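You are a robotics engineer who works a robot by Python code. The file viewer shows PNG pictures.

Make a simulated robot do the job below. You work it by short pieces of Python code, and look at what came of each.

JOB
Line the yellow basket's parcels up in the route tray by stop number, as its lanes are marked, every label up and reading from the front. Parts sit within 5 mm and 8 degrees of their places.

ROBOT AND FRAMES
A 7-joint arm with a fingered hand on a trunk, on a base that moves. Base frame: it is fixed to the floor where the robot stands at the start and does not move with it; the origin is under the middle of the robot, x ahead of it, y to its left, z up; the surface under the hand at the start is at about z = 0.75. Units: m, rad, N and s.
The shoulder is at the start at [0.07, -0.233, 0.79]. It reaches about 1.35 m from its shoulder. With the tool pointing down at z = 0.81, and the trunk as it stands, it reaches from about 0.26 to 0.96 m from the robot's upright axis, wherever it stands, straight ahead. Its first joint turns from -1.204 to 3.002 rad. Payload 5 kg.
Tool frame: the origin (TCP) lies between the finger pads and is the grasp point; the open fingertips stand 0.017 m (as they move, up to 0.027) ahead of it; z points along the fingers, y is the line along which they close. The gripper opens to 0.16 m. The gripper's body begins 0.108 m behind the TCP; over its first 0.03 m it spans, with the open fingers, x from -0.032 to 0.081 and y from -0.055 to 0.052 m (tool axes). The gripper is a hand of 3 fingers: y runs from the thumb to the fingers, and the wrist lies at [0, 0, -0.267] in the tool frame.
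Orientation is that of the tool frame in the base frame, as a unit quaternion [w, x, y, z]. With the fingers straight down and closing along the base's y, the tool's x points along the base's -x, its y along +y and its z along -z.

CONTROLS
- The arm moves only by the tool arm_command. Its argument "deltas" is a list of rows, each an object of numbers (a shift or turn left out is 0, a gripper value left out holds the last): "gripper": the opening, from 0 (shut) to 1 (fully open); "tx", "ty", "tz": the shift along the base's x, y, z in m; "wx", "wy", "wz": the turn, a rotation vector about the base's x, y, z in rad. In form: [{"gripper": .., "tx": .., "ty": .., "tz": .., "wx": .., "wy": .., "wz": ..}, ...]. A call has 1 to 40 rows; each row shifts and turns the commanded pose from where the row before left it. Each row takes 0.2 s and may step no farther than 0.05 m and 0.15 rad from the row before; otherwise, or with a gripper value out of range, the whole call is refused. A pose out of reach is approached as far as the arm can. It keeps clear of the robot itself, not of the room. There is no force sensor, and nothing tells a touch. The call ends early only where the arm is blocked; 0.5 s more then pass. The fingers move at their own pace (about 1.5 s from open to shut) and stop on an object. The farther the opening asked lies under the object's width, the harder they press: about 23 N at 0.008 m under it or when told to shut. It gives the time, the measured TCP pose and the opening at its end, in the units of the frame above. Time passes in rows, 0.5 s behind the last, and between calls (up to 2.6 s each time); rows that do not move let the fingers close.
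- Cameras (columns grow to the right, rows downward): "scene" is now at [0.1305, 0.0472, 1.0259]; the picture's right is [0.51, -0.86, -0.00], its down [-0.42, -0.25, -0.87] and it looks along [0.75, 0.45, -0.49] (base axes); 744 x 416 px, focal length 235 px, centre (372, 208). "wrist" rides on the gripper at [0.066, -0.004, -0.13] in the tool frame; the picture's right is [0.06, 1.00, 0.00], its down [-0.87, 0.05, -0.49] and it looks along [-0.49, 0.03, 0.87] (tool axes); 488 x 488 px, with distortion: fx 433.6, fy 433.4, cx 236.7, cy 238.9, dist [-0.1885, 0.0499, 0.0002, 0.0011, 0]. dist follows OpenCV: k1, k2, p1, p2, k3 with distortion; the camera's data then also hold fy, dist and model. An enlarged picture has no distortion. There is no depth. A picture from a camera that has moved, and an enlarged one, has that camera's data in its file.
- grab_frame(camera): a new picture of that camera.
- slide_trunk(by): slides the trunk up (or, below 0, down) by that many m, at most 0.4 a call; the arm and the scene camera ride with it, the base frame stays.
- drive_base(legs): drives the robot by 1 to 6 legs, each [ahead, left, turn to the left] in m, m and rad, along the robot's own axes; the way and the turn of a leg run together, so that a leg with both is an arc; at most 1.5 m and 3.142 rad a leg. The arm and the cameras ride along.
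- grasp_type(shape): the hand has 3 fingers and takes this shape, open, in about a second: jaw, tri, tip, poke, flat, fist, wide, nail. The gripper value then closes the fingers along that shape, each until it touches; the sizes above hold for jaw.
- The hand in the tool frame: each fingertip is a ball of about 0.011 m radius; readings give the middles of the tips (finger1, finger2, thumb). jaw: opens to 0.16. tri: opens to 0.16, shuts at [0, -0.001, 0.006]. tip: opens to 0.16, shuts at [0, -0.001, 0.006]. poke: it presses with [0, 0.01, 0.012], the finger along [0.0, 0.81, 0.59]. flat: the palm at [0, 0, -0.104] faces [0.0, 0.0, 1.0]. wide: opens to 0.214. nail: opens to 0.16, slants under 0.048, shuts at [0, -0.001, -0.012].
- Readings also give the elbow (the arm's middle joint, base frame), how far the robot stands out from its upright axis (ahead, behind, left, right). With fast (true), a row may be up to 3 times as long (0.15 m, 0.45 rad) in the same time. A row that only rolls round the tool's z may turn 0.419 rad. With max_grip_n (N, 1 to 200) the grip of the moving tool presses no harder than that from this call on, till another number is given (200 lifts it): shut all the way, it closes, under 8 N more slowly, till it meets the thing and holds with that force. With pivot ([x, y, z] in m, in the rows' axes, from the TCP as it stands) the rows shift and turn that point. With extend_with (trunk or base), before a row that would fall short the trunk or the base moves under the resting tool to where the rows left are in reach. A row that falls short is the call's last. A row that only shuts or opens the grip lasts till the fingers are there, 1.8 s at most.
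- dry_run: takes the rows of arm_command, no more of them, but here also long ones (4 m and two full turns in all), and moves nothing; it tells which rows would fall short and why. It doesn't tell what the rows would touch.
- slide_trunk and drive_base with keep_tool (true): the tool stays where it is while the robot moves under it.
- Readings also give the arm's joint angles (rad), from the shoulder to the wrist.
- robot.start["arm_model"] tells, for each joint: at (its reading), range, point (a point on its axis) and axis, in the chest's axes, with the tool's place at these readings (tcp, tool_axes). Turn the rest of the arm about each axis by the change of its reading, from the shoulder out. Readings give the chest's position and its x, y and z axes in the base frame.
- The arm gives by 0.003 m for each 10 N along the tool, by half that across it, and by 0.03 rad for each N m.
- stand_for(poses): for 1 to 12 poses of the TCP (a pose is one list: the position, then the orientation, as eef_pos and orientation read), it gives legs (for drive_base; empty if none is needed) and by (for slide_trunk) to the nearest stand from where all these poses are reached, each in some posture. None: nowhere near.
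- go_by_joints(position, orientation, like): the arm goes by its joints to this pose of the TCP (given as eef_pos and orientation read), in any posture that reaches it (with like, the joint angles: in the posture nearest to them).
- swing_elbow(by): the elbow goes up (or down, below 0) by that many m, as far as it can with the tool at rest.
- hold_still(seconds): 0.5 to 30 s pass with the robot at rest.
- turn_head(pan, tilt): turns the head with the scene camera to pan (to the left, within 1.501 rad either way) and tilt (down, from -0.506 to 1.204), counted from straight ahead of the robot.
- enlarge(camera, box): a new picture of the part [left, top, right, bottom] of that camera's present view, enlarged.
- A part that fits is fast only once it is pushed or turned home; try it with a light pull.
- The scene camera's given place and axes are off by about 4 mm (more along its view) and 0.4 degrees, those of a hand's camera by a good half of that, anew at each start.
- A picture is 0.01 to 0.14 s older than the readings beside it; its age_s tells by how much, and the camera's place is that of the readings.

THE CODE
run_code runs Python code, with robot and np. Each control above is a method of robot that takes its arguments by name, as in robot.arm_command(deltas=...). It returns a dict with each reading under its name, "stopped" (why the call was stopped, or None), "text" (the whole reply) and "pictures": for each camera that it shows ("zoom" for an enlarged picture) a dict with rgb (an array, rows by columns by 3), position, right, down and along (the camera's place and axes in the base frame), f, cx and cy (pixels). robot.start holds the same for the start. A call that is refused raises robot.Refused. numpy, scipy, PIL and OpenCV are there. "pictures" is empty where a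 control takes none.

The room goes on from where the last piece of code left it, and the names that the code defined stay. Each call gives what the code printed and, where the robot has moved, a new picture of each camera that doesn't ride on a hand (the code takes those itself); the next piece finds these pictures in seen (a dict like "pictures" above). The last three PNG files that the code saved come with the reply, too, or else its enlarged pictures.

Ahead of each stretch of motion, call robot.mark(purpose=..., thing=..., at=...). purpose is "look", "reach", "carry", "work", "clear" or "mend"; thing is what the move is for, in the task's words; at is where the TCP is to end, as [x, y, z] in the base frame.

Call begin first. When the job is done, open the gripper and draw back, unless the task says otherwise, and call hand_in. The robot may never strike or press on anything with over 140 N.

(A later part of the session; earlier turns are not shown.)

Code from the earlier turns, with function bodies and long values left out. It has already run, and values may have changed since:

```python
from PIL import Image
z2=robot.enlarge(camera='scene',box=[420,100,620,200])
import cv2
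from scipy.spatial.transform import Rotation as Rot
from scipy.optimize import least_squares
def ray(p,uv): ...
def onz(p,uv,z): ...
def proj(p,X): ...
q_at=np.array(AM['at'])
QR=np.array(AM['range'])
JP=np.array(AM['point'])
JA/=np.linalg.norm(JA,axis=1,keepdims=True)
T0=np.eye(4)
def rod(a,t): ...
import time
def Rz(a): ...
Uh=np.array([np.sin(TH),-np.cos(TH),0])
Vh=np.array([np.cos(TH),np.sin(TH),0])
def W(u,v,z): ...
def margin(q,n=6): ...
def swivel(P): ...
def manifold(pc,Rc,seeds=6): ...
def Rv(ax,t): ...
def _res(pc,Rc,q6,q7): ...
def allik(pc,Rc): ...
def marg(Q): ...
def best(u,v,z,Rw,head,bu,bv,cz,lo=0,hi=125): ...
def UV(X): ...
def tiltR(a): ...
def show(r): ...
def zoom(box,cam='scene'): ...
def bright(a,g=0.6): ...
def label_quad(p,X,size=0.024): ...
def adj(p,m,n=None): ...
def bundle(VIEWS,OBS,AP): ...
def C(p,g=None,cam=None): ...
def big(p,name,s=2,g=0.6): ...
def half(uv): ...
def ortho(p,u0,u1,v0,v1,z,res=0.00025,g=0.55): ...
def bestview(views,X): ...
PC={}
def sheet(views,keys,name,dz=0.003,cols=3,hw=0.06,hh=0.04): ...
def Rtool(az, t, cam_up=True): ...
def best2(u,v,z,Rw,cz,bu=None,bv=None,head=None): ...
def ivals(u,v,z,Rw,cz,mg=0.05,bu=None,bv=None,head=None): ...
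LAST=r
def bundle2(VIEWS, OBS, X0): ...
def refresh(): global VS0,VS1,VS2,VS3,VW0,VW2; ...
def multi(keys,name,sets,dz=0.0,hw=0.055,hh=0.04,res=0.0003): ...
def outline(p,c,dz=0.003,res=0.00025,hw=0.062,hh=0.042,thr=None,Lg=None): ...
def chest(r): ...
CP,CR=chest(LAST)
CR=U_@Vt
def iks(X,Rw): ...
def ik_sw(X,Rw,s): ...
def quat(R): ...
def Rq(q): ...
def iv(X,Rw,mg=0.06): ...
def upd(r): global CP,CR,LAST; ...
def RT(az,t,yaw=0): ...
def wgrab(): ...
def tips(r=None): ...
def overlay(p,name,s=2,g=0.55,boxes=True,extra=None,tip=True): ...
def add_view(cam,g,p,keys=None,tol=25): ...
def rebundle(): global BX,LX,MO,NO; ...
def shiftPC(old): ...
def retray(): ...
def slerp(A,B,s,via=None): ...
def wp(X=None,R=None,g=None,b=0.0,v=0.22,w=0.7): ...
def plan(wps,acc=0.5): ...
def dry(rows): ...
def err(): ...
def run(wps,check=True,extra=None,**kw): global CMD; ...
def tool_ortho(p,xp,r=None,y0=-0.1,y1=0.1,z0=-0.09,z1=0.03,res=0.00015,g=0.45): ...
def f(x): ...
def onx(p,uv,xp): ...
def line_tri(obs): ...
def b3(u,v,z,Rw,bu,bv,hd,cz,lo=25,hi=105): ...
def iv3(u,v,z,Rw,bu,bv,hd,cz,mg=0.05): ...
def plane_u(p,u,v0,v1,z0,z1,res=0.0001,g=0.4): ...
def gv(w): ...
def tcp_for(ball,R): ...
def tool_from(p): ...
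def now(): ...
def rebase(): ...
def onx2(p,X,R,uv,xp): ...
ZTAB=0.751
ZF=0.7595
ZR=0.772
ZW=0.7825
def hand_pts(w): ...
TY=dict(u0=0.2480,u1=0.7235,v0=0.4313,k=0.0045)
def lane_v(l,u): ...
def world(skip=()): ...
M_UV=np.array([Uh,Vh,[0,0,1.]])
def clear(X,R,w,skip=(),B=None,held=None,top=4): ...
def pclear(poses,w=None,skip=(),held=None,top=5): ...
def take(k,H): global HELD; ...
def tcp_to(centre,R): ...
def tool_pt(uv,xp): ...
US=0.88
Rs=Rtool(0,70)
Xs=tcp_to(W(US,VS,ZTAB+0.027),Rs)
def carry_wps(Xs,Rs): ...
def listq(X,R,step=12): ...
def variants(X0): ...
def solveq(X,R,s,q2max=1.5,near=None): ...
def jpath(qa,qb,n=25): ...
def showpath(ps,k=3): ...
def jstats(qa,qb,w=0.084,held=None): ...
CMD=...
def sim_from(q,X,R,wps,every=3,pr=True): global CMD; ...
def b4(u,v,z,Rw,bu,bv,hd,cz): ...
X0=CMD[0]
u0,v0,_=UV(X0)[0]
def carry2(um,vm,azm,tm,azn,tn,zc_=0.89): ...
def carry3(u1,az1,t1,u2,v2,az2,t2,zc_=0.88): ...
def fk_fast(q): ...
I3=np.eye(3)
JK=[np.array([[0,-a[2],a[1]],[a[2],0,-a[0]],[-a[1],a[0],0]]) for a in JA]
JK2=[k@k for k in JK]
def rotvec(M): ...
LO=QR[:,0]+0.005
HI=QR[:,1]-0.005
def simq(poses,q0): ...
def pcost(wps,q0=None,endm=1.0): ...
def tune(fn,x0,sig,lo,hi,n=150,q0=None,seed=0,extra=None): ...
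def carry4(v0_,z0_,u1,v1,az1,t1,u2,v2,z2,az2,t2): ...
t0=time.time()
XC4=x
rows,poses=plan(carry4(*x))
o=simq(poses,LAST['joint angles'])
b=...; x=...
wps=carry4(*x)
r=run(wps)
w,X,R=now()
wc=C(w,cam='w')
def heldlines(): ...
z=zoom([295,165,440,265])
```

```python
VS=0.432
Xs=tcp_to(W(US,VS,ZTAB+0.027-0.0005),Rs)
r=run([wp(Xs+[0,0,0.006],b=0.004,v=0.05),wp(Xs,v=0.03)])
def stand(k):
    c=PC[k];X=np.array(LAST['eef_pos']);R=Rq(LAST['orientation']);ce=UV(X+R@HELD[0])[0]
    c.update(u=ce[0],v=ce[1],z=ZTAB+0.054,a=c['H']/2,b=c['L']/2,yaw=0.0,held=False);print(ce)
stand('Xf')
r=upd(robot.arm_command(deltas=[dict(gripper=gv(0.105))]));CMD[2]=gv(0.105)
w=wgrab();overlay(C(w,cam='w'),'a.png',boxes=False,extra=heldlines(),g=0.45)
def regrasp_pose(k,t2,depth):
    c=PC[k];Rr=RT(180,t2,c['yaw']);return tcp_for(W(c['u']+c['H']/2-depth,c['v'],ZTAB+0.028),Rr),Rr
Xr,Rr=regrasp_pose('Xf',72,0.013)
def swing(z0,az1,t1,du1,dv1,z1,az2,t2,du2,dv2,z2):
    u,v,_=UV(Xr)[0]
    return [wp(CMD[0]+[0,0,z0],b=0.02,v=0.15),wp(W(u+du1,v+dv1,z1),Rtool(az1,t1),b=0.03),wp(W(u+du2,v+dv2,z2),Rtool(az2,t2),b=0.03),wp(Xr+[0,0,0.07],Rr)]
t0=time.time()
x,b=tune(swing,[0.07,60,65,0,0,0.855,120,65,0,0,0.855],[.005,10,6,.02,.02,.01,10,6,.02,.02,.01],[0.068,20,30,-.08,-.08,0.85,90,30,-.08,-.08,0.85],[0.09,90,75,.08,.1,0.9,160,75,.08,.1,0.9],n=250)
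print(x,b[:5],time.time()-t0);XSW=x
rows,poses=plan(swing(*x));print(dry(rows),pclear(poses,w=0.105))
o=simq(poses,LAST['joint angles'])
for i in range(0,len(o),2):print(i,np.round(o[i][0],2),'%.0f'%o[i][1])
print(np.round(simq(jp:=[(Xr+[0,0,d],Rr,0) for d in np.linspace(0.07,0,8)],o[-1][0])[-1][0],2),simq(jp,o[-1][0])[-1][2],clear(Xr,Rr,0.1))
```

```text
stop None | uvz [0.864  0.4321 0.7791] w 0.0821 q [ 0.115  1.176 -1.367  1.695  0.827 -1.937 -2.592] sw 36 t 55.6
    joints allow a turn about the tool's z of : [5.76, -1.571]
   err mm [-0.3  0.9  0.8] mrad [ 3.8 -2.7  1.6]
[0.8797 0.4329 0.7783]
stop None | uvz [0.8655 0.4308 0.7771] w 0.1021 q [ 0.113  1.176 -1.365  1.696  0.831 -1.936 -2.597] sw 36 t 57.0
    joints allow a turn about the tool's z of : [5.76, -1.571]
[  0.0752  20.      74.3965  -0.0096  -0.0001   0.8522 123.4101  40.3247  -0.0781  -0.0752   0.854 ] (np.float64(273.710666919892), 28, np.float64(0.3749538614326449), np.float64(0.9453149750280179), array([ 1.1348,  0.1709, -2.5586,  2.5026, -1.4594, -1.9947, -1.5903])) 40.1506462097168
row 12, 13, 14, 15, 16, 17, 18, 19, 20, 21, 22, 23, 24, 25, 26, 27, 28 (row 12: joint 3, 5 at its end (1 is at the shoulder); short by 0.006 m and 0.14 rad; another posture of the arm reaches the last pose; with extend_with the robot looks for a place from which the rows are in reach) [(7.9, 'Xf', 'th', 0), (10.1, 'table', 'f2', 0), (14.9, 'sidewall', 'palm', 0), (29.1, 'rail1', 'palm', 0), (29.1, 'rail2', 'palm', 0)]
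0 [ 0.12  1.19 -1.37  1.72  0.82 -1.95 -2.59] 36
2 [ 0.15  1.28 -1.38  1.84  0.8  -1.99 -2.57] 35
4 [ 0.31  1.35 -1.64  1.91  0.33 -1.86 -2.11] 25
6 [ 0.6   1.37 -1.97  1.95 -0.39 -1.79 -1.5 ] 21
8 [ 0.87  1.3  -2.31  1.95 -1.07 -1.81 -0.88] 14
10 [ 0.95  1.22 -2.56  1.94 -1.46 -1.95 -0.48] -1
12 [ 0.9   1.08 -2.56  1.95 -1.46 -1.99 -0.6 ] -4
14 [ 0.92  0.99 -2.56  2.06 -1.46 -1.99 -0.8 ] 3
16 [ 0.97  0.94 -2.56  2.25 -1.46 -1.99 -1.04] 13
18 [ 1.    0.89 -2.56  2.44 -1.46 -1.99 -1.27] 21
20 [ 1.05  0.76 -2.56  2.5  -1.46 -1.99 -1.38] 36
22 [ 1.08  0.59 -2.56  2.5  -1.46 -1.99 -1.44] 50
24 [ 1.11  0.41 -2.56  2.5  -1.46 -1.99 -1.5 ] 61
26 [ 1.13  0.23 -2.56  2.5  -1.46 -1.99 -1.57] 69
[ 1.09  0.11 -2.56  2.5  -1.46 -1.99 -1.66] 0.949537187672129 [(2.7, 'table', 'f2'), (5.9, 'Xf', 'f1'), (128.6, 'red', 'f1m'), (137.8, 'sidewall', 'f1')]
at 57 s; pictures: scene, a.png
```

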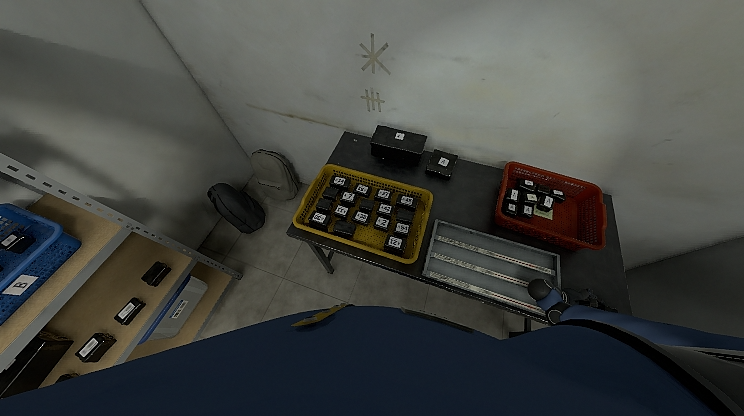

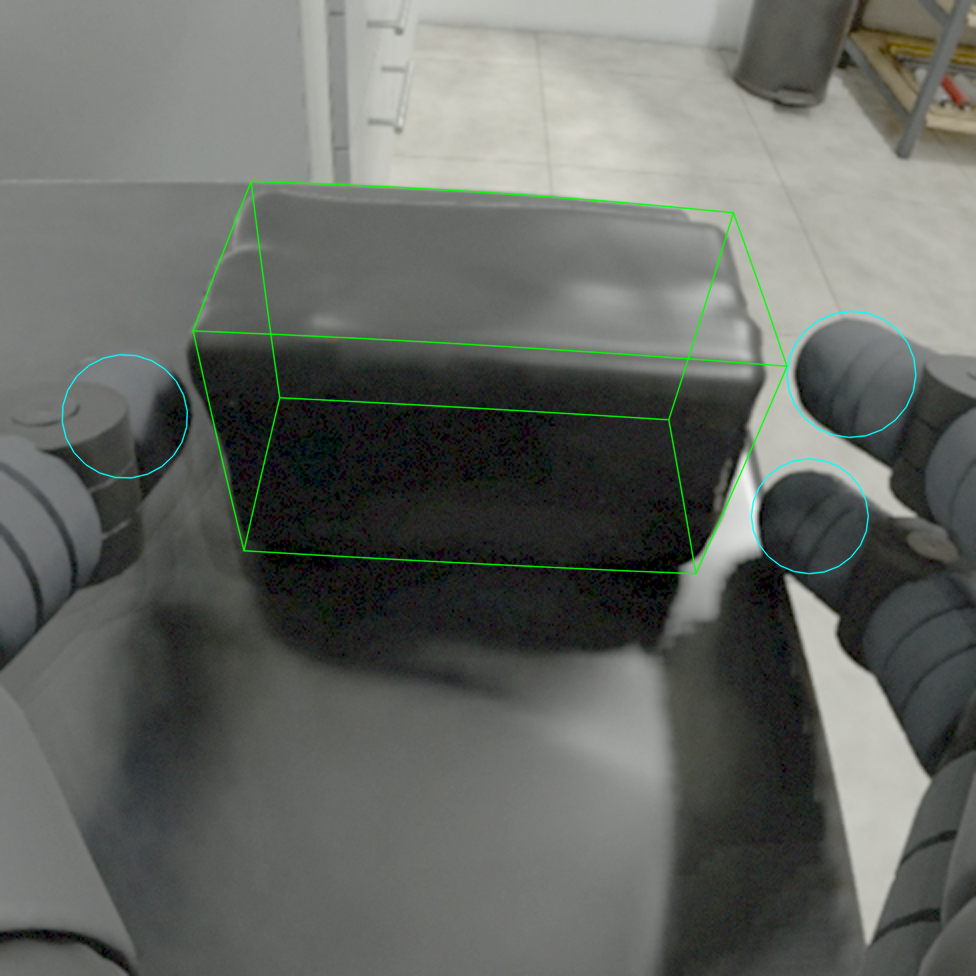

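```python
def swing(z0,az1,t1,du1,dv1,z1,az2,t2,du2,dv2,z2):
    u,v,_=UV(Xr)[0]
    return [wp(CMD[0]+[0,0,z0],b=0.02,v=0.15),wp(W(u+du1,v+dv1,z1),Rtool(az1,t1),b=0.03),wp(W(u+du2,v+dv2,z2),Rtool(az2,t2),b=0.03),wp(Xr+[0,0,0.07],Rr)]
lo=[0.06,10,0,-.1,-.1,0.85,60,0,-.15,-.1,0.85];hi=[0.09,100,75,.12,.11,0.93,180,75,.1,.12,0.93]
rg=np.random.default_rng(1);cand=[];t0=time.time()
for i in range(160):
    x=rg.uniform(lo,hi);x[0]=0.068;cand.append((pcost(swing(*x))[0],x))
cand.sort(key=lambda a:a[0]);print([round(c_[0],1) for c_ in cand[:8]],time.time()-t0)
for c_ in cand[:3]:print(c_[1])
```

```text
[np.float64(37.8), np.float64(42.8), np.float64(47.3), np.float64(51.1), np.float64(56.0), np.float64(61.4), np.float64(62.3), np.float64(67.7)] 29.8048837184906
[  0.068   99.9812  17.0084   0.0328  -0.0774   0.863  143.5353  61.9488   0.0089   0.0276   0.9133]
[ 0.068  71.8132 24.6992  0.0335  0.053   0.8605 99.1743 70.8528  0.0915  0.1183  0.8534]
[ 0.068  75.3826 27.3755 -0.0014 -0.0228  0.8588 84.389  21.2855 -0.0715 -0.0311  0.8961]
at 57 s; pictures: none, as the robot has not moved
```

```python
def detail(wps,q0=None,k=2):
    rows,poses=plan(wps);o=simq(poses,LAST['joint angles'] if q0 is None else q0)
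    for i in list(range(0,len(o),k))+[len(o)-1]:print(i,UV(poses[i][0])[0].round(2),UV(poses[i][1][:,2])[0].round(2),np.round(o[i][0],2),'%.0f %.3f'%o[i][1:])
detail(swing(*cand[0][1]));print()
x,b=tune(swing,cand[0][1],[.005,10,6,.02,.02,.01,10,6,.02,.02,.01],lo,hi,n=200);print(x,b[:5]);detail(swing(*x))
```

```text
0 [0.86 0.43 0.79] [ 0.94  0.   -0.34] [ 0.12  1.19 -1.37  1.72  0.82 -1.95 -2.59] 36 0.000
2 [0.87 0.43 0.84] [ 0.94  0.01 -0.35] [ 0.14  1.28 -1.39  1.84  0.8  -1.98 -2.57] 34 0.000
4 [0.87 0.42 0.85] [ 0.88  0.17 -0.44] [ 0.09  1.38 -1.43  1.95  0.79 -1.77 -2.66] 23 0.000
6 [0.88 0.41 0.85] [ 0.77  0.31 -0.55] [-0.13  1.44 -1.32  2.01  1.01 -1.51 -2.98] 12 0.000
8 [0.89 0.4  0.85] [ 0.63  0.4  -0.66] [-1.14  1.7  -0.42  2.07  0.44 -1.25 -2.41] 1 0.000
10 [0.9  0.39 0.86] [ 0.46  0.45 -0.77] [-1.15  1.84 -0.64  2.05  0.66 -0.98 -2.55] -17 0.000
12 [0.91 0.38 0.86] [ 0.28  0.44 -0.86] [-1.15  1.93 -0.78  2.    0.77 -0.7  -2.66] -26 0.000
14 [0.92 0.37 0.86] [ 0.09  0.38 -0.92] [-1.15  1.98 -0.87  1.93  0.8  -0.41 -2.75] -32 0.000
16 [0.92 0.37 0.87] [-0.08  0.31 -0.95] [-1.15  2.   -0.92  1.84  0.84 -0.15 -2.85] -34 0.000
18 [0.92 0.39 0.88] [-0.25  0.44 -0.86] [-1.14  1.91 -0.94  1.7   1.06  0.02 -2.99] -34 0.017
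20 [0.91 0.41 0.89] [-0.43  0.52 -0.74] [-1.14  1.81 -0.9   1.47  1.24  0.25 -2.99] -30 0.055
22 [0.91 0.44 0.9 ] [-0.6   0.54 -0.59] [-1.14  1.65 -0.74  1.25  1.37  0.52 -2.99] -20 0.062
24 [0.9  0.45 0.9 ] [-0.76  0.47 -0.45] [-0.53  1.41 -1.04  0.99  1.37  0.92 -2.99] 0 0.033
26 [0.9  0.45 0.88] [-0.89  0.26 -0.38] [-0.49  1.23 -0.72  0.8   1.43  1.45 -2.87] 23 0.000
28 [0.89 0.43 0.85] [-0.95  0.04 -0.32] [-0.4   1.1  -0.45  0.72  1.21  1.95 -2.99] 46 0.018
29 [0.89 0.43 0.85] [-0.95  0.   -0.31] [-0.4   1.11 -0.48  0.75  1.23  1.95 -2.99] 45 0.031

[  0.0605  76.0396  32.3292   0.0928  -0.1      0.8652 142.2013  73.979    0.0362  -0.0557   0.8795] (np.float64(8.690825393751368), 29, np.float64(0.3180701490002438), np.float64(0.027388858766789193), array([-0.394 ,  1.0941, -0.455 ,  0.7352,  1.2151,  1.986 , -2.9923]))
0 [0.86 0.43 0.79] [ 0.94  0.   -0.34] [ 0.12  1.19 -1.37  1.72  0.82 -1.95 -2.59] 36 0.000
2 [0.87 0.43 0.84] [ 0.93  0.02 -0.35] [ 0.13  1.28 -1.39  1.84  0.8  -1.96 -2.58] 33 0.000
4 [0.89 0.41 0.84] [ 0.86  0.21 -0.46] [ 0.06  1.4  -1.45  1.94  0.81 -1.7  -2.63] 18 0.000
6 [0.91 0.39 0.85] [ 0.74  0.36 -0.57] [-0.28  1.51 -1.22  2.    0.8  -1.39 -2.67] 6 0.000
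8 [0.94 0.37 0.85] [ 0.58  0.47 -0.67] [-0.38  1.63 -1.28  2.    0.8  -1.07 -2.66] -7 0.000
10 [0.96 0.36 0.86] [ 0.38  0.52 -0.76] [-0.45  1.71 -1.35  1.95  0.84 -0.73 -2.69] -17 0.000
12 [0.97 0.34 0.86] [ 0.18  0.53 -0.83] [-0.5   1.76 -1.39  1.86  0.86 -0.41 -2.73] -22 0.000
14 [0.97 0.34 0.87] [-0.    0.62 -0.78] [-0.53  1.7  -1.44  1.73  1.07 -0.2  -2.87] -27 0.000
16 [0.97 0.35 0.87] [-0.19  0.71 -0.68] [-0.55  1.61 -1.47  1.56  1.27  0.   -2.96] -30 0.000
18 [0.95 0.36 0.87] [-0.39  0.74 -0.55] [-0.54  1.51 -1.46  1.36  1.42  0.21 -2.99] -29 0.000
20 [0.94 0.37 0.88] [-0.57  0.7  -0.42] [-0.89  1.37 -0.91  1.15  1.46  0.54 -2.99] -16 0.000
22 [0.93 0.38 0.88] [-0.74  0.61 -0.29] [-0.84  1.14 -0.51  0.9   1.46  1.09 -2.89] 12 0.000
24 [0.92 0.4  0.87] [-0.87  0.39 -0.29] [-0.68  1.03 -0.25  0.77  1.33  1.65 -2.87] 40 0.000
26 [0.9  0.42 0.86] [-0.94  0.14 -0.3 ] [-0.45  1.03 -0.3   0.67  1.17  1.99 -2.99] 51 0.000
28 [0.89 0.43 0.85] [-0.95  0.   -0.31] [-0.39  1.09 -0.45  0.74  1.22  1.99 -2.99] 47 0.027
28 [0.89 0.43 0.85] [-0.95  0.   -0.31] [-0.39  1.09 -0.45  0.74  1.22  1.99 -2.99] 47 0.027
at 57 s; pictures: none, as the robot has not moved
```

```python
def swing(az0,t0_,du0,dv0,az1,t1,du1,dv1,z1,az2,t2,du2,dv2,z2):
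    u,v,_=UV(Xr)[0]
    return [wp(CMD[0]+[0,0,0.062],b=0.02,v=0.15),wp(W(u+du0,v+dv0,0.85),Rtool(az0,t0_),b=0.03),wp(W(u+du1,v+dv1,z1),Rtool(az1,t1),b=0.03),wp(W(u+du2,v+dv2,z2),Rtool(az2,t2),b=0.03),wp(Xr+[0,0,0.07],Rr)]
lo=[10,55,-.05,-.05,20,10,-.1,-.1,0.85,90,10,-.15,-.1,0.85];hi=[35,75,.08,.09,100,65,.1,.1,0.9,180,75,.05,.1,0.9]
rg=np.random.default_rng(2);cand=[];t0=time.time()
for i in range(200):
    x=rg.uniform(lo,hi);c_=pcost(swing(*x));cand.append((c_[0],x,c_[4]))
cand.sort(key=lambda a:a[0]);print([(round(c_[0],1),round(c_[2][6],1)) for c_ in cand[:10]],time.time()-t0)
x0=[c_ for c_ in cand if c_[2][6]>0][0][1]
x,b=tune(swing,x0,[4,4,.02,.02,10,6,.02,.02,.01,10,6,.02,.02,.01],lo,hi,n=250);print(x,b[:5]);detail(swing(*x));XSW=x
rows,poses=plan(swing(*x));print(dry(rows),pclear(poses,w=0.105))
```

```text
[(np.float64(21.7), np.float64(-3.0)), (np.float64(28.8), np.float64(-3.0)), (np.float64(29.2), np.float64(-3.0)), (np.float64(30.9), np.float64(-3.0)), (np.float64(39.7), np.float64(-3.0)), (np.float64(41.1), np.float64(-3.0)), (np.float64(44.1), np.float64(-3.0)), (np.float64(45.9), np.float64(-3.0)), (np.float64(46.8), np.float64(-3.0)), (np.float64(52.6), np.float64(-3.0))] 36.42887616157532
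Traceback (most recent call last):
  File "code58", line 10, in <module>
    x0=[c_ for c_ in cand if c_[2][6]>0][0][1]
       ~~~~~~~~~~~~~~~~~~~~~~~~~~~~~~~~~^^^
IndexError: list index out of range
at 57 s; pictures: none, as the robot has not moved
```

```python
def swing(az0,t0_,du0,dv0,az1,t1,du1,dv1,az2,t2,du2,dv2,az3,t3,du3,dv3,z1):
    u,v,_=UV(Xr)[0]
    return [wp(CMD[0]+[0,0,0.062],b=0.02,v=0.15),wp(W(u+du0,v+dv0,0.85),Rtool(az0,t0_),b=0.03),wp(W(u+du1,v+dv1,z1),Rtool(az1,t1),b=0.03),wp(W(u+du2,v+dv2,z1),Rtool(az2,t2),b=0.03),wp(W(u+du3,v+dv3,z1),Rtool(az3,t3),b=0.03),wp(Xr+[0,0,0.07],Rr)]
lo=[0,55,-.05,-.05,-30,15,-.08,-.08,-110,-25,-.15,-.08,-200,10,-.15,-.08,0.85];hi=[30,72,.08,.09,50,50,.1,.1,-50,10,.05,.1,-150,55,.05,.1,0.88]
rg=np.random.default_rng(2);cand=[];t0=time.time()
for i in range(80):
    x=rg.uniform(lo,hi);c_=pcost(swing(*x));cand.append((c_[0],x,c_[4]))
cand.sort(key=lambda a:a[0]);print([(round(c_[0],1),round(c_[2][6],1)) for c_ in cand[:10]],time.time()-t0)
def plen(c_):
    P=np.array([p[0] for p in c_[5]]);return 4*np.linalg.norm(np.diff(P,axis=0),axis=1).sum()
x,b=tune(swing,cand[0][1],[4,4,.02,.02,10,6,.02,.02,10,6,.02,.02,8,6,.02,.02,.01],lo,hi,n=300,extra=plen);print(x,b[:5]);detail(swing(*x));XSW=x
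rows,poses=plan(swing(*x));print(dry(rows),pclear(poses,w=0.105))
```

```text
[(np.float64(13.1), np.float64(2.5)), (np.float64(17.6), np.float64(2.7)), (np.float64(23.5), np.float64(2.7)), (np.float64(28.8), np.float64(1.5)), (np.float64(29.6), np.float64(1.2)), (np.float64(35.9), np.float64(1.2)), (np.float64(36.5), np.float64(1.2)), (np.float64(38.7), np.float64(2.7)), (np.float64(41.1), np.float64(2.7)), (np.float64(41.6), np.float64(1.2))] 15.907302856445312
[  11.7708   72.       -0.0027    0.0086   37.453    42.3772   -0.0079   -0.0475  -90.8156   -5.045    -0.06      0.0429 -150.4872   17.2807   -0.0588
   -0.0047    0.85  ] (np.float64(6.0622841119924455), 43, np.float64(0.2961403545055916), np.float64(0.0002839309981031291), array([-0.0654,  1.3501, -1.1259,  0.8667, -0.293 ,  1.6856,  1.679 ]))
0 [0.86 0.43 0.79] [ 0.94  0.   -0.34] [ 0.12  1.19 -1.37  1.72  0.82 -1.95 -2.59] 36 0.000
2 [0.87 0.43 0.84] [ 0.94  0.03 -0.34] [ 0.15  1.28 -1.4   1.83  0.77 -1.97 -2.55] 34 0.000
4 [0.89 0.43 0.85] [ 0.9   0.24 -0.38] [ 0.24  1.39 -1.58  1.93  0.5  -1.76 -2.29] 22 0.000
6 [0.89 0.41 0.85] [ 0.75  0.34 -0.56] [ 0.03  1.51 -1.45  2.02  0.56 -1.46 -2.38] 13 0.000
8 [0.88 0.4  0.85] [ 0.56  0.41 -0.72] [-0.27  1.64 -1.22  2.07  0.41 -1.14 -2.26] 6 0.000
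10 [0.88 0.4  0.85] [ 0.54  0.33 -0.77] [-0.18  1.68 -1.19  2.09  0.01 -1.08 -1.74] 15 0.000
12 [0.87 0.41 0.85] [ 0.53  0.24 -0.81] [-0.09  1.68 -1.15  2.08 -0.37 -1.   -1.24] 24 0.000
14 [0.87 0.42 0.85] [ 0.49  0.16 -0.86] [-0.03  1.67 -1.11  2.06 -0.59 -0.87 -0.87] 31 0.000
16 [0.86 0.43 0.85] [ 0.42  0.09 -0.9 ] [ 0.01  1.68 -1.08  2.03 -0.68 -0.73 -0.59] 35 0.000
18 [0.86 0.44 0.85] [ 0.34  0.05 -0.94] [ 0.04  1.69 -1.08  2.   -0.69 -0.58 -0.36] 37 0.000
20 [0.85 0.45 0.85] [ 0.25  0.03 -0.97] [ 0.06  1.71 -1.08  1.96 -0.66 -0.44 -0.15] 37 0.000
22 [0.84 0.46 0.85] [ 0.15  0.03 -0.99] [ 0.08  1.73 -1.11  1.93 -0.58 -0.31  0.06] 36 0.000
24 [0.84 0.46 0.85] [ 0.05  0.06 -1.  ] [ 0.09  1.75 -1.16  1.91 -0.47 -0.2   0.27] 33 0.000
26 [0.84 0.46 0.85] [-0.01  0.05 -1.  ] [ 0.11  1.76 -1.18  1.89 -0.44 -0.11  0.51] 32 0.000
28 [0.83 0.46 0.85] [-0.06 -0.02 -1.  ] [ 0.13  1.74 -1.17  1.85 -0.53 -0.01  0.76] 35 0.000
30 [0.83 0.45 0.85] [-0.13 -0.09 -0.99] [ 0.15  1.73 -1.17  1.81 -0.58  0.1   0.99] 36 0.000
32 [0.84 0.44 0.85] [-0.2  -0.13 -0.97] [ 0.16  1.73 -1.19  1.75 -0.6   0.23  1.22] 35 0.000
34 [0.84 0.43 0.85] [-0.35 -0.15 -0.92] [ 0.17  1.71 -1.23  1.65 -0.57  0.45  1.37] 33 0.000
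36 [0.86 0.43 0.85] [-0.57 -0.15 -0.8 ] [ 0.16  1.65 -1.28  1.46 -0.51  0.8   1.4 ] 30 0.000
38 [0.87 0.43 0.85] [-0.76 -0.12 -0.64] [ 0.14  1.56 -1.32  1.25 -0.44  1.16  1.46] 26 0.000
40 [0.88 0.43 0.85] [-0.9  -0.05 -0.43] [-0.04  1.44 -1.18  1.02 -0.27  1.5   1.65] 24 0.000
42 [0.89 0.43 0.85] [-0.95  0.   -0.31] [-0.07  1.35 -1.13  0.87 -0.29  1.69  1.68] 25 0.000
42 [0.89 0.43 0.85] [-0.95  0.   -0.31] [-0.07  1.35 -1.13  0.87 -0.29  1.69  1.68] 25 0.000
None [(7.9, 'Xf', 'th', 0), (9.8, 'table', 'f2', 0), (14.6, 'sidewall', 'palm', 0), (28.8, 'rail1', 'palm', 0), (28.8, 'rail2', 'palm', 0)]
at 57 s; pictures: scene
```

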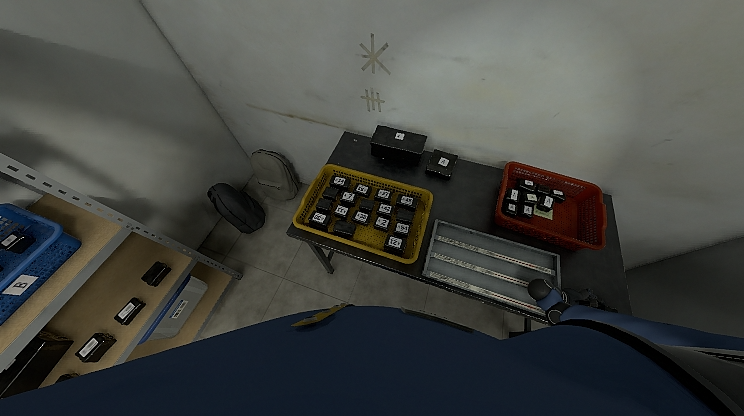

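```python
def wp(X=None,R=None,g=None,b=0.0,v=0.24,w=0.745):return dict(X=X,R=R,g=g,b=b,v=v,w=w)
rows,poses=plan(swing(*XSW));print(len(rows),pclear(poses[3:],w=0.105),pcost(swing(*XSW))[:5])
robot.mark(purpose='reach',thing='standing parcel, from its label side',at=Xr.tolist())
r=run(swing(*XSW));print(r['fingertips'])
w,X,R=now();W9=w
def standlines(k):
    c=PC[k];e=np.cos(c['yaw'])*Uh+np.sin(c['yaw'])*Vh;f=np.cross([0,0,1],e);o=W(c['u'],c['v'],c['z']-0.027)
    V={(i,j,l):o+e*i*c['a']+f*j*c['b']+np.array([0,0,l*0.027]) for i in(-1,1) for j in(-1,1) for l in(-1,1)}
    return [(V[a],V[b]) for a in V for b in V if a<b and sum(x!=y for x,y in zip(a,b))==1]
overlay(C(w,cam='w'),'a.png',boxes=False,extra=standlines('Xf'))
```

```text
40 [(20.2, 'Xf', 'f2', 0), (58.3, 'sidewall', 'f2', 18), (61.1, 'table', 'f2', 11), (73.9, 'rail2', 'f2', 18), (77.0, 'trayfloor', 'f2', 17)] (np.float64(5.2530735319471615), 40, np.float64(0.3375550238778248), np.float64(0.0002991448833060119), array([-0.1995,  1.3442, -0.9868,  0.8826, -0.0417,  1.6746,  1.9197]))
stop None | uvz [0.8915 0.4341 0.8515] w 0.102 q [ 0.204  1.33  -1.436  0.81  -0.644  1.737  1.325] sw 23 t 68.2
    joints allow a turn about the tool's z of : [2.094, -5.934]
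   err mm [-1.8  1.2  0.6] mrad [-2.9  1.3  4.6]
[[0.0151, 0.0627, 0.005], [-0.0148, 0.063, 0.0064], [0.0004, -0.0648, 0.0049]]
   settled err mm [ 0.5 -1.2  0.7] mrad [-3.9  0.4  4.1]
at 68 s; pictures: scene, a.png
```

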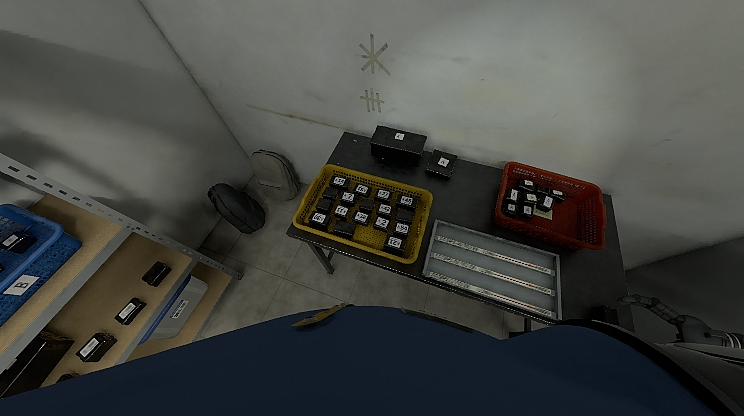

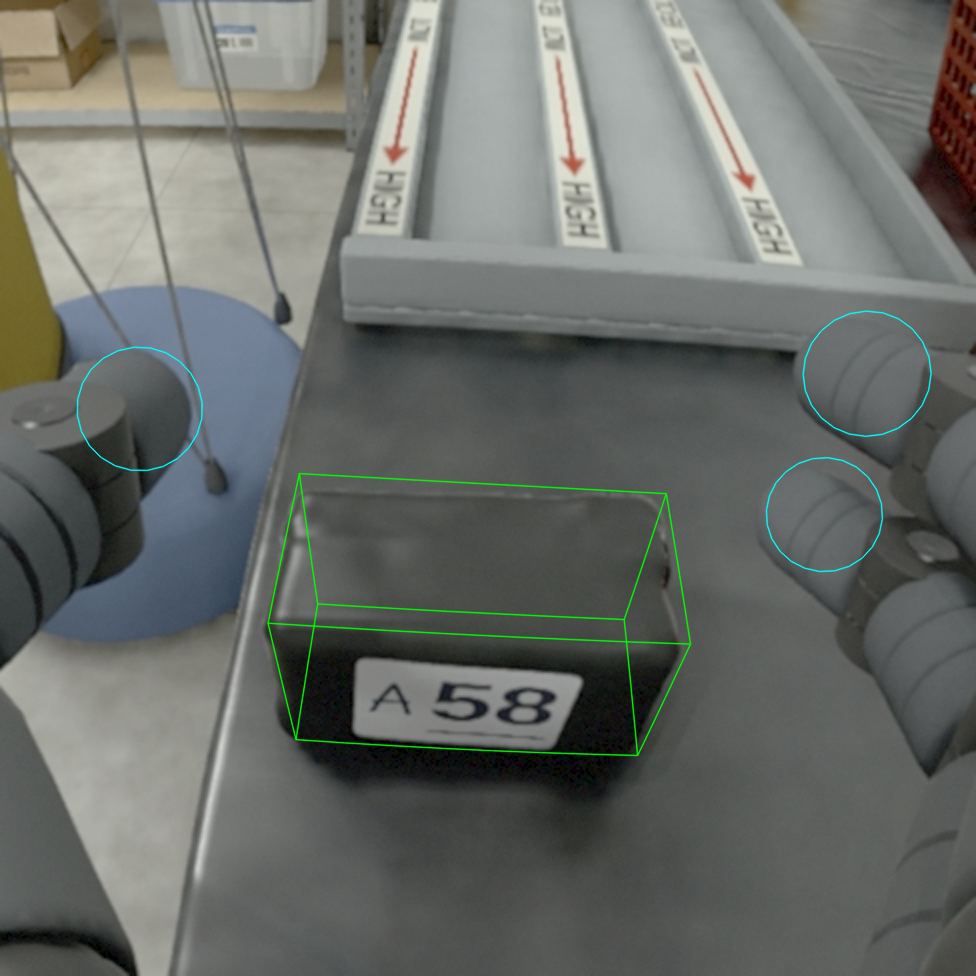

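```python
def quad_on(p,o,e1,e2,size=0.024):
    # label corners in picture p; plane through o spanned by e1 (long side), e2
    img=p['rgb'].astype(np.float32).min(2);H,Wd=img.shape;c=proj(p,o)[0]
    if not(5<c[0]<Wd-5 and 5<c[1]<H-5):return None
    g=cv2.GaussianBlur(img,(0,0),0.8);poly=proj(p,[o+a*size*e1+b*size*.7*e2 for a,b in[(-1,-1),(1,-1),(1,1),(-1,1)]])
    mk=np.zeros((H,Wd),np.uint8);cv2.fillPoly(mk,[poly.astype(np.int32)],1);hi=np.percentile(g[mk>0],85)
    for fr in (0.62,0.72,0.8,0.52):
        n,lab,st,ce=cv2.connectedComponentsWithStats((g>hi*fr).astype(np.uint8),connectivity=8)
        ids,cn=np.unique(lab[(mk>0)&(lab>0)],return_counts=True)
        if len(ids)==0:continue
        i=ids[cn.argmax()];x,y,w,h,_=st[i]
        if x<=1 or y<=1 or x+w>=Wd-1 or y+h>=H-1:continue
        cs,_=cv2.findContours((lab==i).astype(np.uint8),cv2.RETR_EXTERNAL,cv2.CHAIN_APPROX_NONE);hull=cv2.convexHull(max(cs,key=len))[:,0,:].astype(float)
        D=np.concatenate([np.linspace(hull[j],hull[(j+1)%len(hull)],max(2,int(np.linalg.norm(hull[j]-hull[(j+1)%len(hull)]))),endpoint=False) for j in range(len(hull))])
        nn=np.cross(e1,e2);rr=ray(p,D);Pw=p['position']+rr*(((o-p['position'])@nn)/(rr@nn))[:,None];P=np.c_[(Pw-o)@e1,(Pw-o)@e2]
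        (cx,cy),(ww,hh),an=cv2.minAreaRect((P*1000).astype(np.float32));an=np.radians(an)
        while an>np.pi/4:an-=np.pi/2;ww,hh=hh,ww
        while an<-np.pi/4:an+=np.pi/2;ww,hh=hh,ww
        if not(43<ww<55 and 31<hh<44):continue
        L=(P*1000-[cx,cy])@np.array([[np.cos(an),-np.sin(an)],[np.sin(an),np.cos(an)]]);a=L[:,0]/ww*2;b=L[:,1]/hh*2
        sides=[(b<-.75)&(abs(a)<.8),(a>.75)&(abs(b)<.75),(b>.75)&(abs(a)<.8),(a<-.75)&(abs(b)<.75)]
        if min(s.sum() for s in sides)<4:continue
        lines=[];cen=D.mean(0)
        for s in sides:
            m=D[s].mean(0);n_=np.linalg.svd(D[s]-m,full_matrices=False)[2][1]
            if n_@(m-cen)<0:n_=-n_
            lines.append(np.r_[n_,-(n_@m+0.5)])
        return np.array([(lambda x:x[:2]/x[2])(np.cross(lines[j-1],lines[j])) for j in range(4)])
LC=np.array([[-1,-1],[1,-1],[1,1],[-1,1]])*np.array([0.0244,0.0185])
def zoom_at(X,cam='wrist',half_m=0.05):
    p=C(robot.grab_frame(camera=cam)['pictures'][cam],cam=cam[0]);c=proj(p,X)[0];d=np.linalg.norm(X-p['position']);H,Wd=p['rgb'].shape[:2]
    h=max(p['f']*half_m/d*1.15,41 if cam=='wrist' else 35);h=min(h,H/2-1)
    x=np.clip(c[0],h,Wd-h);y=np.clip(c[1],h,H-h)
    return C(zoom([x-h,y-h,x+h,y+h],cam),cam=cam[0])
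def fit_standing(k):
    c=PC[k];o=W(c['u']+c['H']/2,c['v'],ZTAB+0.027);p=zoom_at(o);q=quad_on(p,o,Vh,np.array([0,0,1.]))
    def f(x):
        e1=Rz(x[3])@Vh;n=Rz(x[3])@Uh;Rr_=rod(n,x[4]);X=W(*x[:3])+np.outer(LC[:,0],Rr_@e1)+np.outer(LC[:,1],Rr_@np.array([0,0,1.]))
        return np.r_[(proj(p,X)-q).ravel(),(x[2]-ZTAB-0.027)/0.0015]
    s=least_squares(f,np.r_[UV(o)[0],0,0]);print('label centre',s.x[:3],'yaw %.1f roll %.1f'%tuple(np.degrees(s.x[3:])),'res',np.abs(s.fun).max().round(2),'expected',UV(o)[0])
    return s.x,p
x,p=fit_standing('Xf');big(p,'a.png',s=1)
big(zoom([480,140,620,260]),'b.png')
Image.fromarray(bright(zoom([480,140,620,260])['rgb'])).save('t.png')
ZRB=C(zoom([480,140,620,260]))
```

```text
label centre [0.9025 0.4306 0.7767] yaw 0.7 roll -4.1 res 0.84 expected [0.9006 0.4329 0.778 ]
at 68 s; pictures: a.png, b.png, t.png
```

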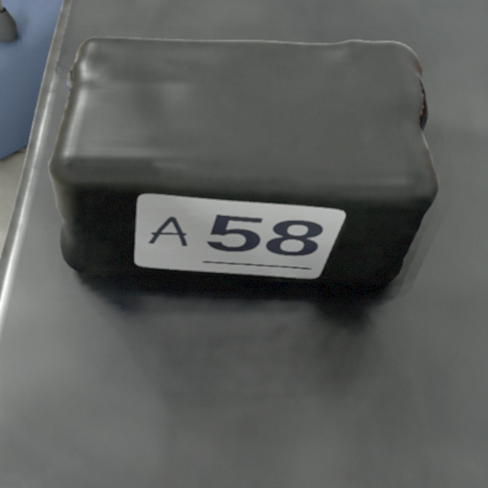

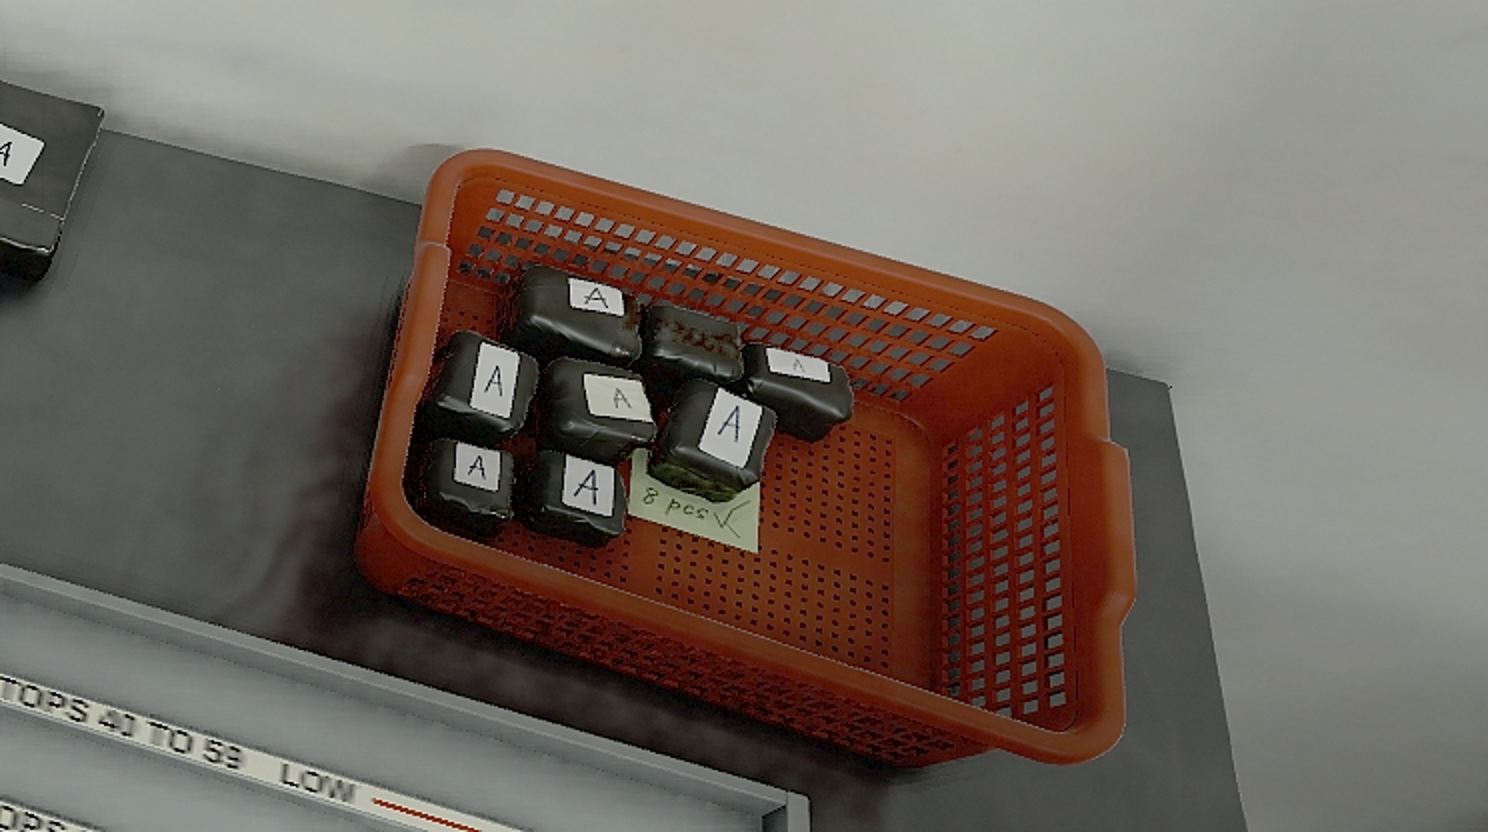

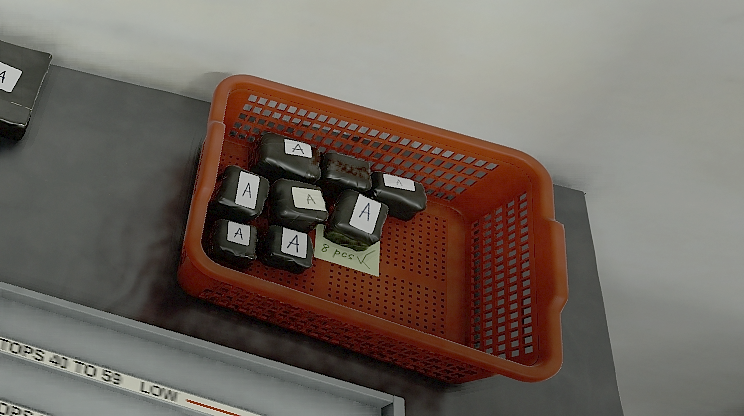

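```python
pr0=C(z2['pictures']['zoom'],'S0')
def plane_of(p,a,b):n=np.cross(*ray(p,[a,b]));n/=np.linalg.norm(n);return n,n@p['position']
def line2(p1,a1,b1,p2,a2,b2,us):
    n1,d1=plane_of(p1,a1,b1);n2,d2=plane_of(p2,a2,b2)
    return [UV(np.linalg.solve(np.array([n1,n2,Uh]),[d1,d2,u]))[0] for u in us]
print('inner top',line2(pr0,(260,194),(600,176),ZRB,half((470,535)),half((1000,712)),(0.55,0.85)))
print('outer low',line2(pr0,(260,212),(600,193),ZRB,half((470,566)),half((1000,748)),(0.55,0.85)))
print(UV(onz(ZRB,[half((372,480)),half((1120,740)),half((440,170)),half((1100,360))],0.86)))
```

```text
inner top [array([0.55  , 0.694 , 0.8515]), array([0.85  , 0.6725, 0.8519])]
outer low [array([0.55  , 0.6793, 0.8426]), array([0.85  , 0.6552, 0.8438])]
[[0.4518 0.71   0.86  ]
 [0.8408 0.6748 0.86  ]
 [0.4726 0.9651 0.86  ]
 [0.8584 0.9385 0.86  ]]
at 68 s; pictures: none, as the robot has not moved
```

```python
_world=world
def world(skip=()):
    B=[b for b in _world(skip) if b[0] not in('red','table')]
    return B+[('red',0.68,0.815,0.74,0.235,0.146,0.116,-0.08),('table',0.31,0.70,0.70,0.68,0.33,ZTAB-0.70,0)]
PC['58']=PC.pop('Xf');c=PC['58'];c['u']=0.9018-c['H']/2;c['v']=0.4318;c['yaw']=np.radians(0.3);c['L']=0.086
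Xr,Rr=regrasp_pose('58',72,0.0095);print(clear(Xr,Rr,0.102))
r=run([wp(Xr+[0,0,0.02],Rr,v=0.12),wp(Xr,v=0.05)]);print(UV(tips()))
r=upd(robot.arm_command(deltas=[dict(gripper=0)]));CMD[2]=0;print(r['fingertips']);err()
def held_from_label(k,H=None):
    # parcel pose in the tool frame from its label, seen by the wrist camera
    pc,Rp,d=HELD;w=wgrab();X,R=tool_from(w);o=X+R@(pc+Rp[:,2]*d[2]/2);e1=R@Rp[:,0];e2=R@Rp[:,1]
    p=C(w,cam='w');q=quad_on(p,o,e1,e2)
    if q is None:print('label not found');return None
    def f(x):
        Rx=Rot.from_rotvec(x[3:]).as_matrix();return (proj(p,o+np.array([e1,e2,np.cross(e1,e2)]).T@x[:3]+np.c_[LC,np.zeros(4)]@(np.array([e1,e2,np.cross(e1,e2)]).T@Rx).T)-q).ravel()
    s=least_squares(f,np.zeros(6));print('label vs model: mm',np.round(s.x[:3]*1000,1),'deg',np.round(np.degrees(s.x[3:]),1),'res',np.abs(s.fun).max().round(2));return s.x
def take_standing(k,upright):
    global HELD
    c=PC[k];X=np.array(LAST['eef_pos']);R=Rq(LAST['orientation']);n=Rz(c['yaw'])@Uh;up=np.array([0,0,1.])*(1 if upright else -1)
    Rp=np.c_[np.cross(up,n),up,n];HELD=(R.T@(W(c['u'],c['v'],ZTAB+0.027)-X),R.T@Rp,(c['L'],0.054,c['H']));HELD[0][1]=-0.0008;c['held']=True;c.pop('a');c.pop('b');print(HELD[0])
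take_standing('58',True);held_from_label('58')
w=wgrab();overlay(C(w,cam='w'),'a.png',boxes=False,extra=heldlines())
```

```text
[(2.7, 'table', 'f2'), (6.8, '58', 'f1'), (135.7, 'red', 'f1m'), (142.2, 'sidewall', 'f1')]
stop None | uvz [0.8977 0.4325 0.7808] w 0.102 q [ 0.215  1.145 -1.51   0.52  -0.499  1.847  1.421] sw 19 t 70.4
    joints allow a turn about the tool's z of : [1.745, -5.585]
   err mm [-0.3  0.7 -0.1] mrad [-4.4  1.9 -2.7]
[[0.8882 0.4952 0.7934]
 [0.896  0.4954 0.7645]
 [0.8931 0.3677 0.78  ]]
stop None | uvz [0.898  0.4327 0.7808] w 0.0829 q [ 0.215  1.145 -1.51   0.52  -0.499  1.847  1.421] sw 19 t 72.1
    joints allow a turn about the tool's z of : [1.745, -5.585]
[[0.0147, 0.0503, 0.006], [-0.015, 0.0498, 0.0062], [0.0007, -0.0551, 0.0051]]
   err mm [-0.   0.8 -0.1] mrad [-2.2 -0.2 -1.1]
[ 0.0026 -0.0008  0.0171]
label vs model: mm [-1.8 -0.8  0. ] deg [ 0.1 -0.2 -3.9] res 0.18
at 72 s; pictures: scene, a.png
```

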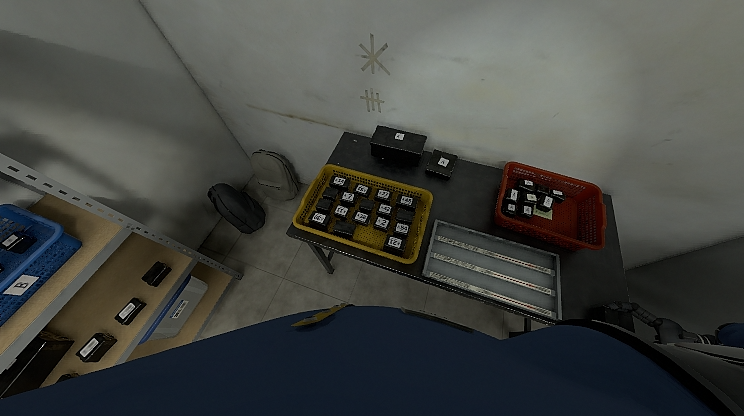

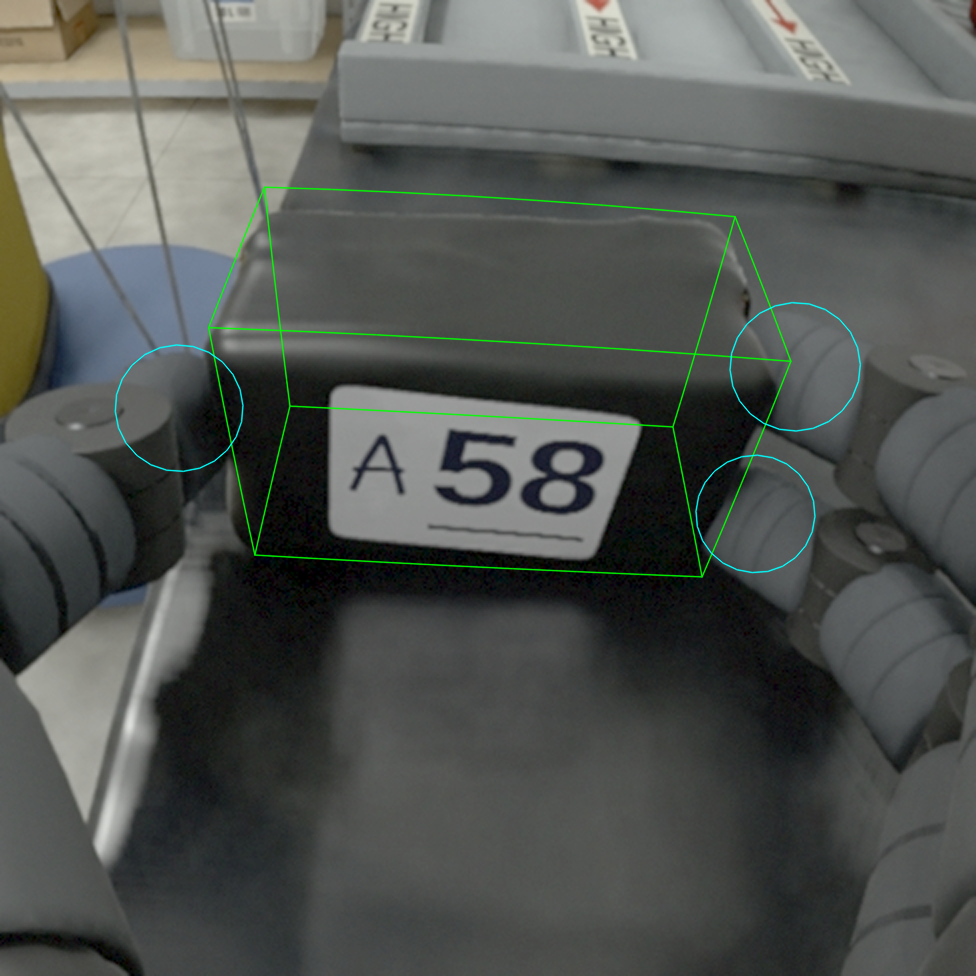

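```python
def fix_y():
    f=np.array(LAST['fingertips']);HELD[0][1]=((f[0,1]+f[1,1])/2+f[2,1])/2
fix_y()
def place_pose(l,u,dv=0.0,dz=0.0,yaw=0.0):
    Rp=Rz(TY['k']+yaw)@M_UV.T;R=Rp@HELD[1].T
    return W(u,lane_v(l,u)+dv,ZF+HELD[2][2]/2+dz)-R@HELD[0],R
Xp,Rp_=place_pose(3,0.655);print(UV(Xp),UV(Rp_[:,2]),UV(Rp_[:,0]),clear(Xp,Rp_,0.089,held=HELD,top=6))
def carry5(az1,t1,u1,v1,az2,t2,u2,v2,az3,t3,u3,v3):
    return [wp(CMD[0]+[0,0,0.05],b=0.02,v=0.12),wp(W(u1,v1,0.87),Rtool(az1,t1),b=0.03),wp(W(u2,v2,0.875),Rtool(az2,t2),b=0.03),wp(W(u3,v3,0.875),Rtool(az3,t3),b=0.03),wp(Xp+[0,0,0.06],Rp_,b=0.01),wp(Xp+[0,0,0.032],v=0.1)]
lo=[-190,5,0.75,0.4,-110,-15,0.65,0.42,-20,-15,0.6,0.45];hi=[-130,50,0.9,0.5,-50,15,0.85,0.54,40,15,0.75,0.58]
x,b=tune(carry5,[-155,25,0.84,0.45,-80,0,0.77,0.49,5,-5,0.70,0.54],[8,6,.02,.02]*3,lo,hi,n=200,extra=plen);print(x,b[:5]);detail(carry5(*x),k=3);XC5=x
rows,poses=plan(carry5(*x));print(dry(rows),pclear(poses[2:],w=0.083,held=HELD))
```

```text
[[0.6575 0.5949 0.7975]] [[ 0.0017 -0.3092 -0.951 ]] [[-0.0018  0.951  -0.3092]] [(0.0, 'trayfloor', 'held'), (0.6, 'sidewall', 'f1'), (3.0, 'backwall', 'held'), (3.0, 'rail3', 'held'), (8.5, 'table', 'held'), (18.4, 'red', 'f1p')]
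[-130.9693   11.5628    0.8188    0.4894  -92.7009    6.7578    0.8005    0.4997   -6.4194   -0.8624    0.728     0.5471] (np.float64(5.520491830588977), 40, np.float64(0.19671230277312857), np.float64(0.00022755240768477733), array([ 0.9164,  1.2771, -1.4935,  1.623 , -1.2938, -0.0438, -2.5613]))
0 [0.9  0.43 0.79] [-0.95 -0.   -0.31] [ 0.21  1.18 -1.5   0.57 -0.52  1.83  1.4 ] 20 0.000
3 [0.89 0.44 0.84] [-0.89 -0.08 -0.44] [ 0.3   1.39 -1.52  0.92 -0.58  1.54  1.32] 24 0.000
6 [0.86 0.46 0.85] [-0.66 -0.2  -0.72] [ 0.69  1.55 -1.71  1.27 -0.77  0.97  1.11] 36 0.000
9 [0.83 0.48 0.86] [-0.34 -0.2  -0.92] [ 0.78  1.65 -1.62  1.59 -0.86  0.41  1.05] 47 0.000
12 [0.81 0.49 0.87] [-0.09 -0.15 -0.98] [ 0.79  1.66 -1.56  1.77 -0.92  0.05  0.88] 53 0.000
15 [0.8  0.5  0.87] [-0.01 -0.12 -0.99] [ 0.79  1.64 -1.53  1.84 -0.95 -0.07  0.51] 55 0.000
18 [0.78 0.51 0.87] [ 0.01 -0.09 -1.  ] [ 0.79  1.63 -1.52  1.87 -0.94 -0.13  0.1 ] 56 0.000
21 [0.76 0.53 0.88] [ 0.01 -0.05 -1.  ] [ 0.79  1.62 -1.51  1.9  -0.93 -0.17 -0.31] 57 0.000
24 [0.74 0.54 0.87] [-0.   -0.01 -1.  ] [ 0.79  1.61 -1.5   1.92 -0.9  -0.2  -0.74] 58 0.000
27 [0.72 0.55 0.87] [-0.05 -0.04 -1.  ] [ 0.8   1.57 -1.48  1.89 -0.93 -0.15 -1.17] 60 0.000
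30 [0.7  0.57 0.87] [-0.08 -0.12 -0.99] [ 0.83  1.51 -1.46  1.82 -1.04 -0.07 -1.59] 64 0.000
33 [0.68 0.58 0.86] [-0.07 -0.21 -0.97] [ 0.88  1.42 -1.46  1.75 -1.17 -0.03 -2.01] 68 0.000
36 [0.66 0.59 0.86] [-0.02 -0.29 -0.96] [ 0.93  1.33 -1.47  1.68 -1.3  -0.03 -2.42] 71 0.000
39 [0.66 0.59 0.83] [ 0.   -0.31 -0.95] [ 0.92  1.28 -1.49  1.62 -1.29 -0.04 -2.56] 71 0.000
39 [0.66 0.59 0.83] [ 0.   -0.31 -0.95] [ 0.92  1.28 -1.49  1.62 -1.29 -0.04 -2.56] 71 0.000
None [(10.1, 'backwall', 'held', 37), (20.1, 'rail3', 'held', 37), (27.3, 'sidewall', 'held', 37), (30.0, 'red', 'f1m', 37), (32.0, 'trayfloor', 'held', 37)]
at 72 s; pictures: scene
```

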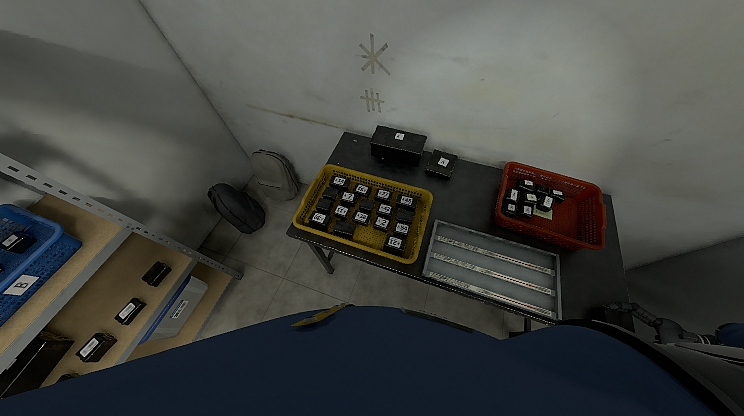

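```python
Xp,Rp_=place_pose(3,0.652)
robot.mark(purpose='carry',thing='parcel 58 to the lane for stops 40 to 59',at=Xp.tolist())
r=run(carry5(*XC5));print(r['fingertips'])
def traylines():
    L=[]
    for l in (1,2,3):
        for dv in (-0.05,-0.03):L.append((W(TY['u0'],lane_v(l,TY['u0'])+dv,ZR),W(TY['u1'],lane_v(l,TY['u1'])+dv,ZR)))
    for dv,z in ((0.03,ZW),(0.04,ZW),(0.03,ZF)):L.append((W(TY['u0'],lane_v(3,TY['u0'])+dv,z),W(TY['u1'],lane_v(3,TY['u1'])+dv,z)))
    for u in (TY['u0'],TY['u1']):
        for z in (ZW,ZF):L.append((W(u,lane_v(1,u)-0.05,z),W(u,lane_v(3,u)+0.03,z)))
    out=[]
    for A,B in L:
        P=np.linspace(A,B,13);out+=list(zip(P[:-1],P[1:]))
    return out
def heldlines(w=None):
    X,R=tool_from(w) if w is not None else (np.array(LAST['eef_pos']),Rq(LAST['orientation']));pc,Rp,d=HELD
    V={(i,j,k):X+R@(pc+Rp@(np.array([i,j,k])*np.array(d)/2)) for i in(-1,1) for j in(-1,1) for k in(-1,1)}
    return [(V[a],V[b]) for a in V for b in V if a<b and sum(x!=y for x,y in zip(a,b))==1]
w,X,R=now();W10=w;held_from_label('58');overlay(C(w,cam='w'),'a.png',boxes=False,extra=traylines()+heldlines(w),tip=False)
```

```text
stop None | uvz [0.6549 0.5951 0.829 ] w 0.0826 q [ 0.963  1.278 -1.548  1.628 -1.285 -0.031 -2.55 ] sw 70 t 81.4
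    joints allow a turn about the tool's z of : [5.585, -0.349]
   err mm [ 0.4  0.3 -0.5] mrad [-4.4 -1.1 -3.2]
[[0.0147, 0.0503, 0.006], [-0.015, 0.0498, 0.0062], [0.0007, -0.0551, 0.0051]]
   settled err mm [ 1.6 -0.2 -1.4] mrad [-3.6 -3.6 -2.3]
label vs model: mm [-0.7  2.5  2.3] deg [-1.8 -1.4 -2.7] res 1.65
at 81 s; pictures: scene, a.png
```

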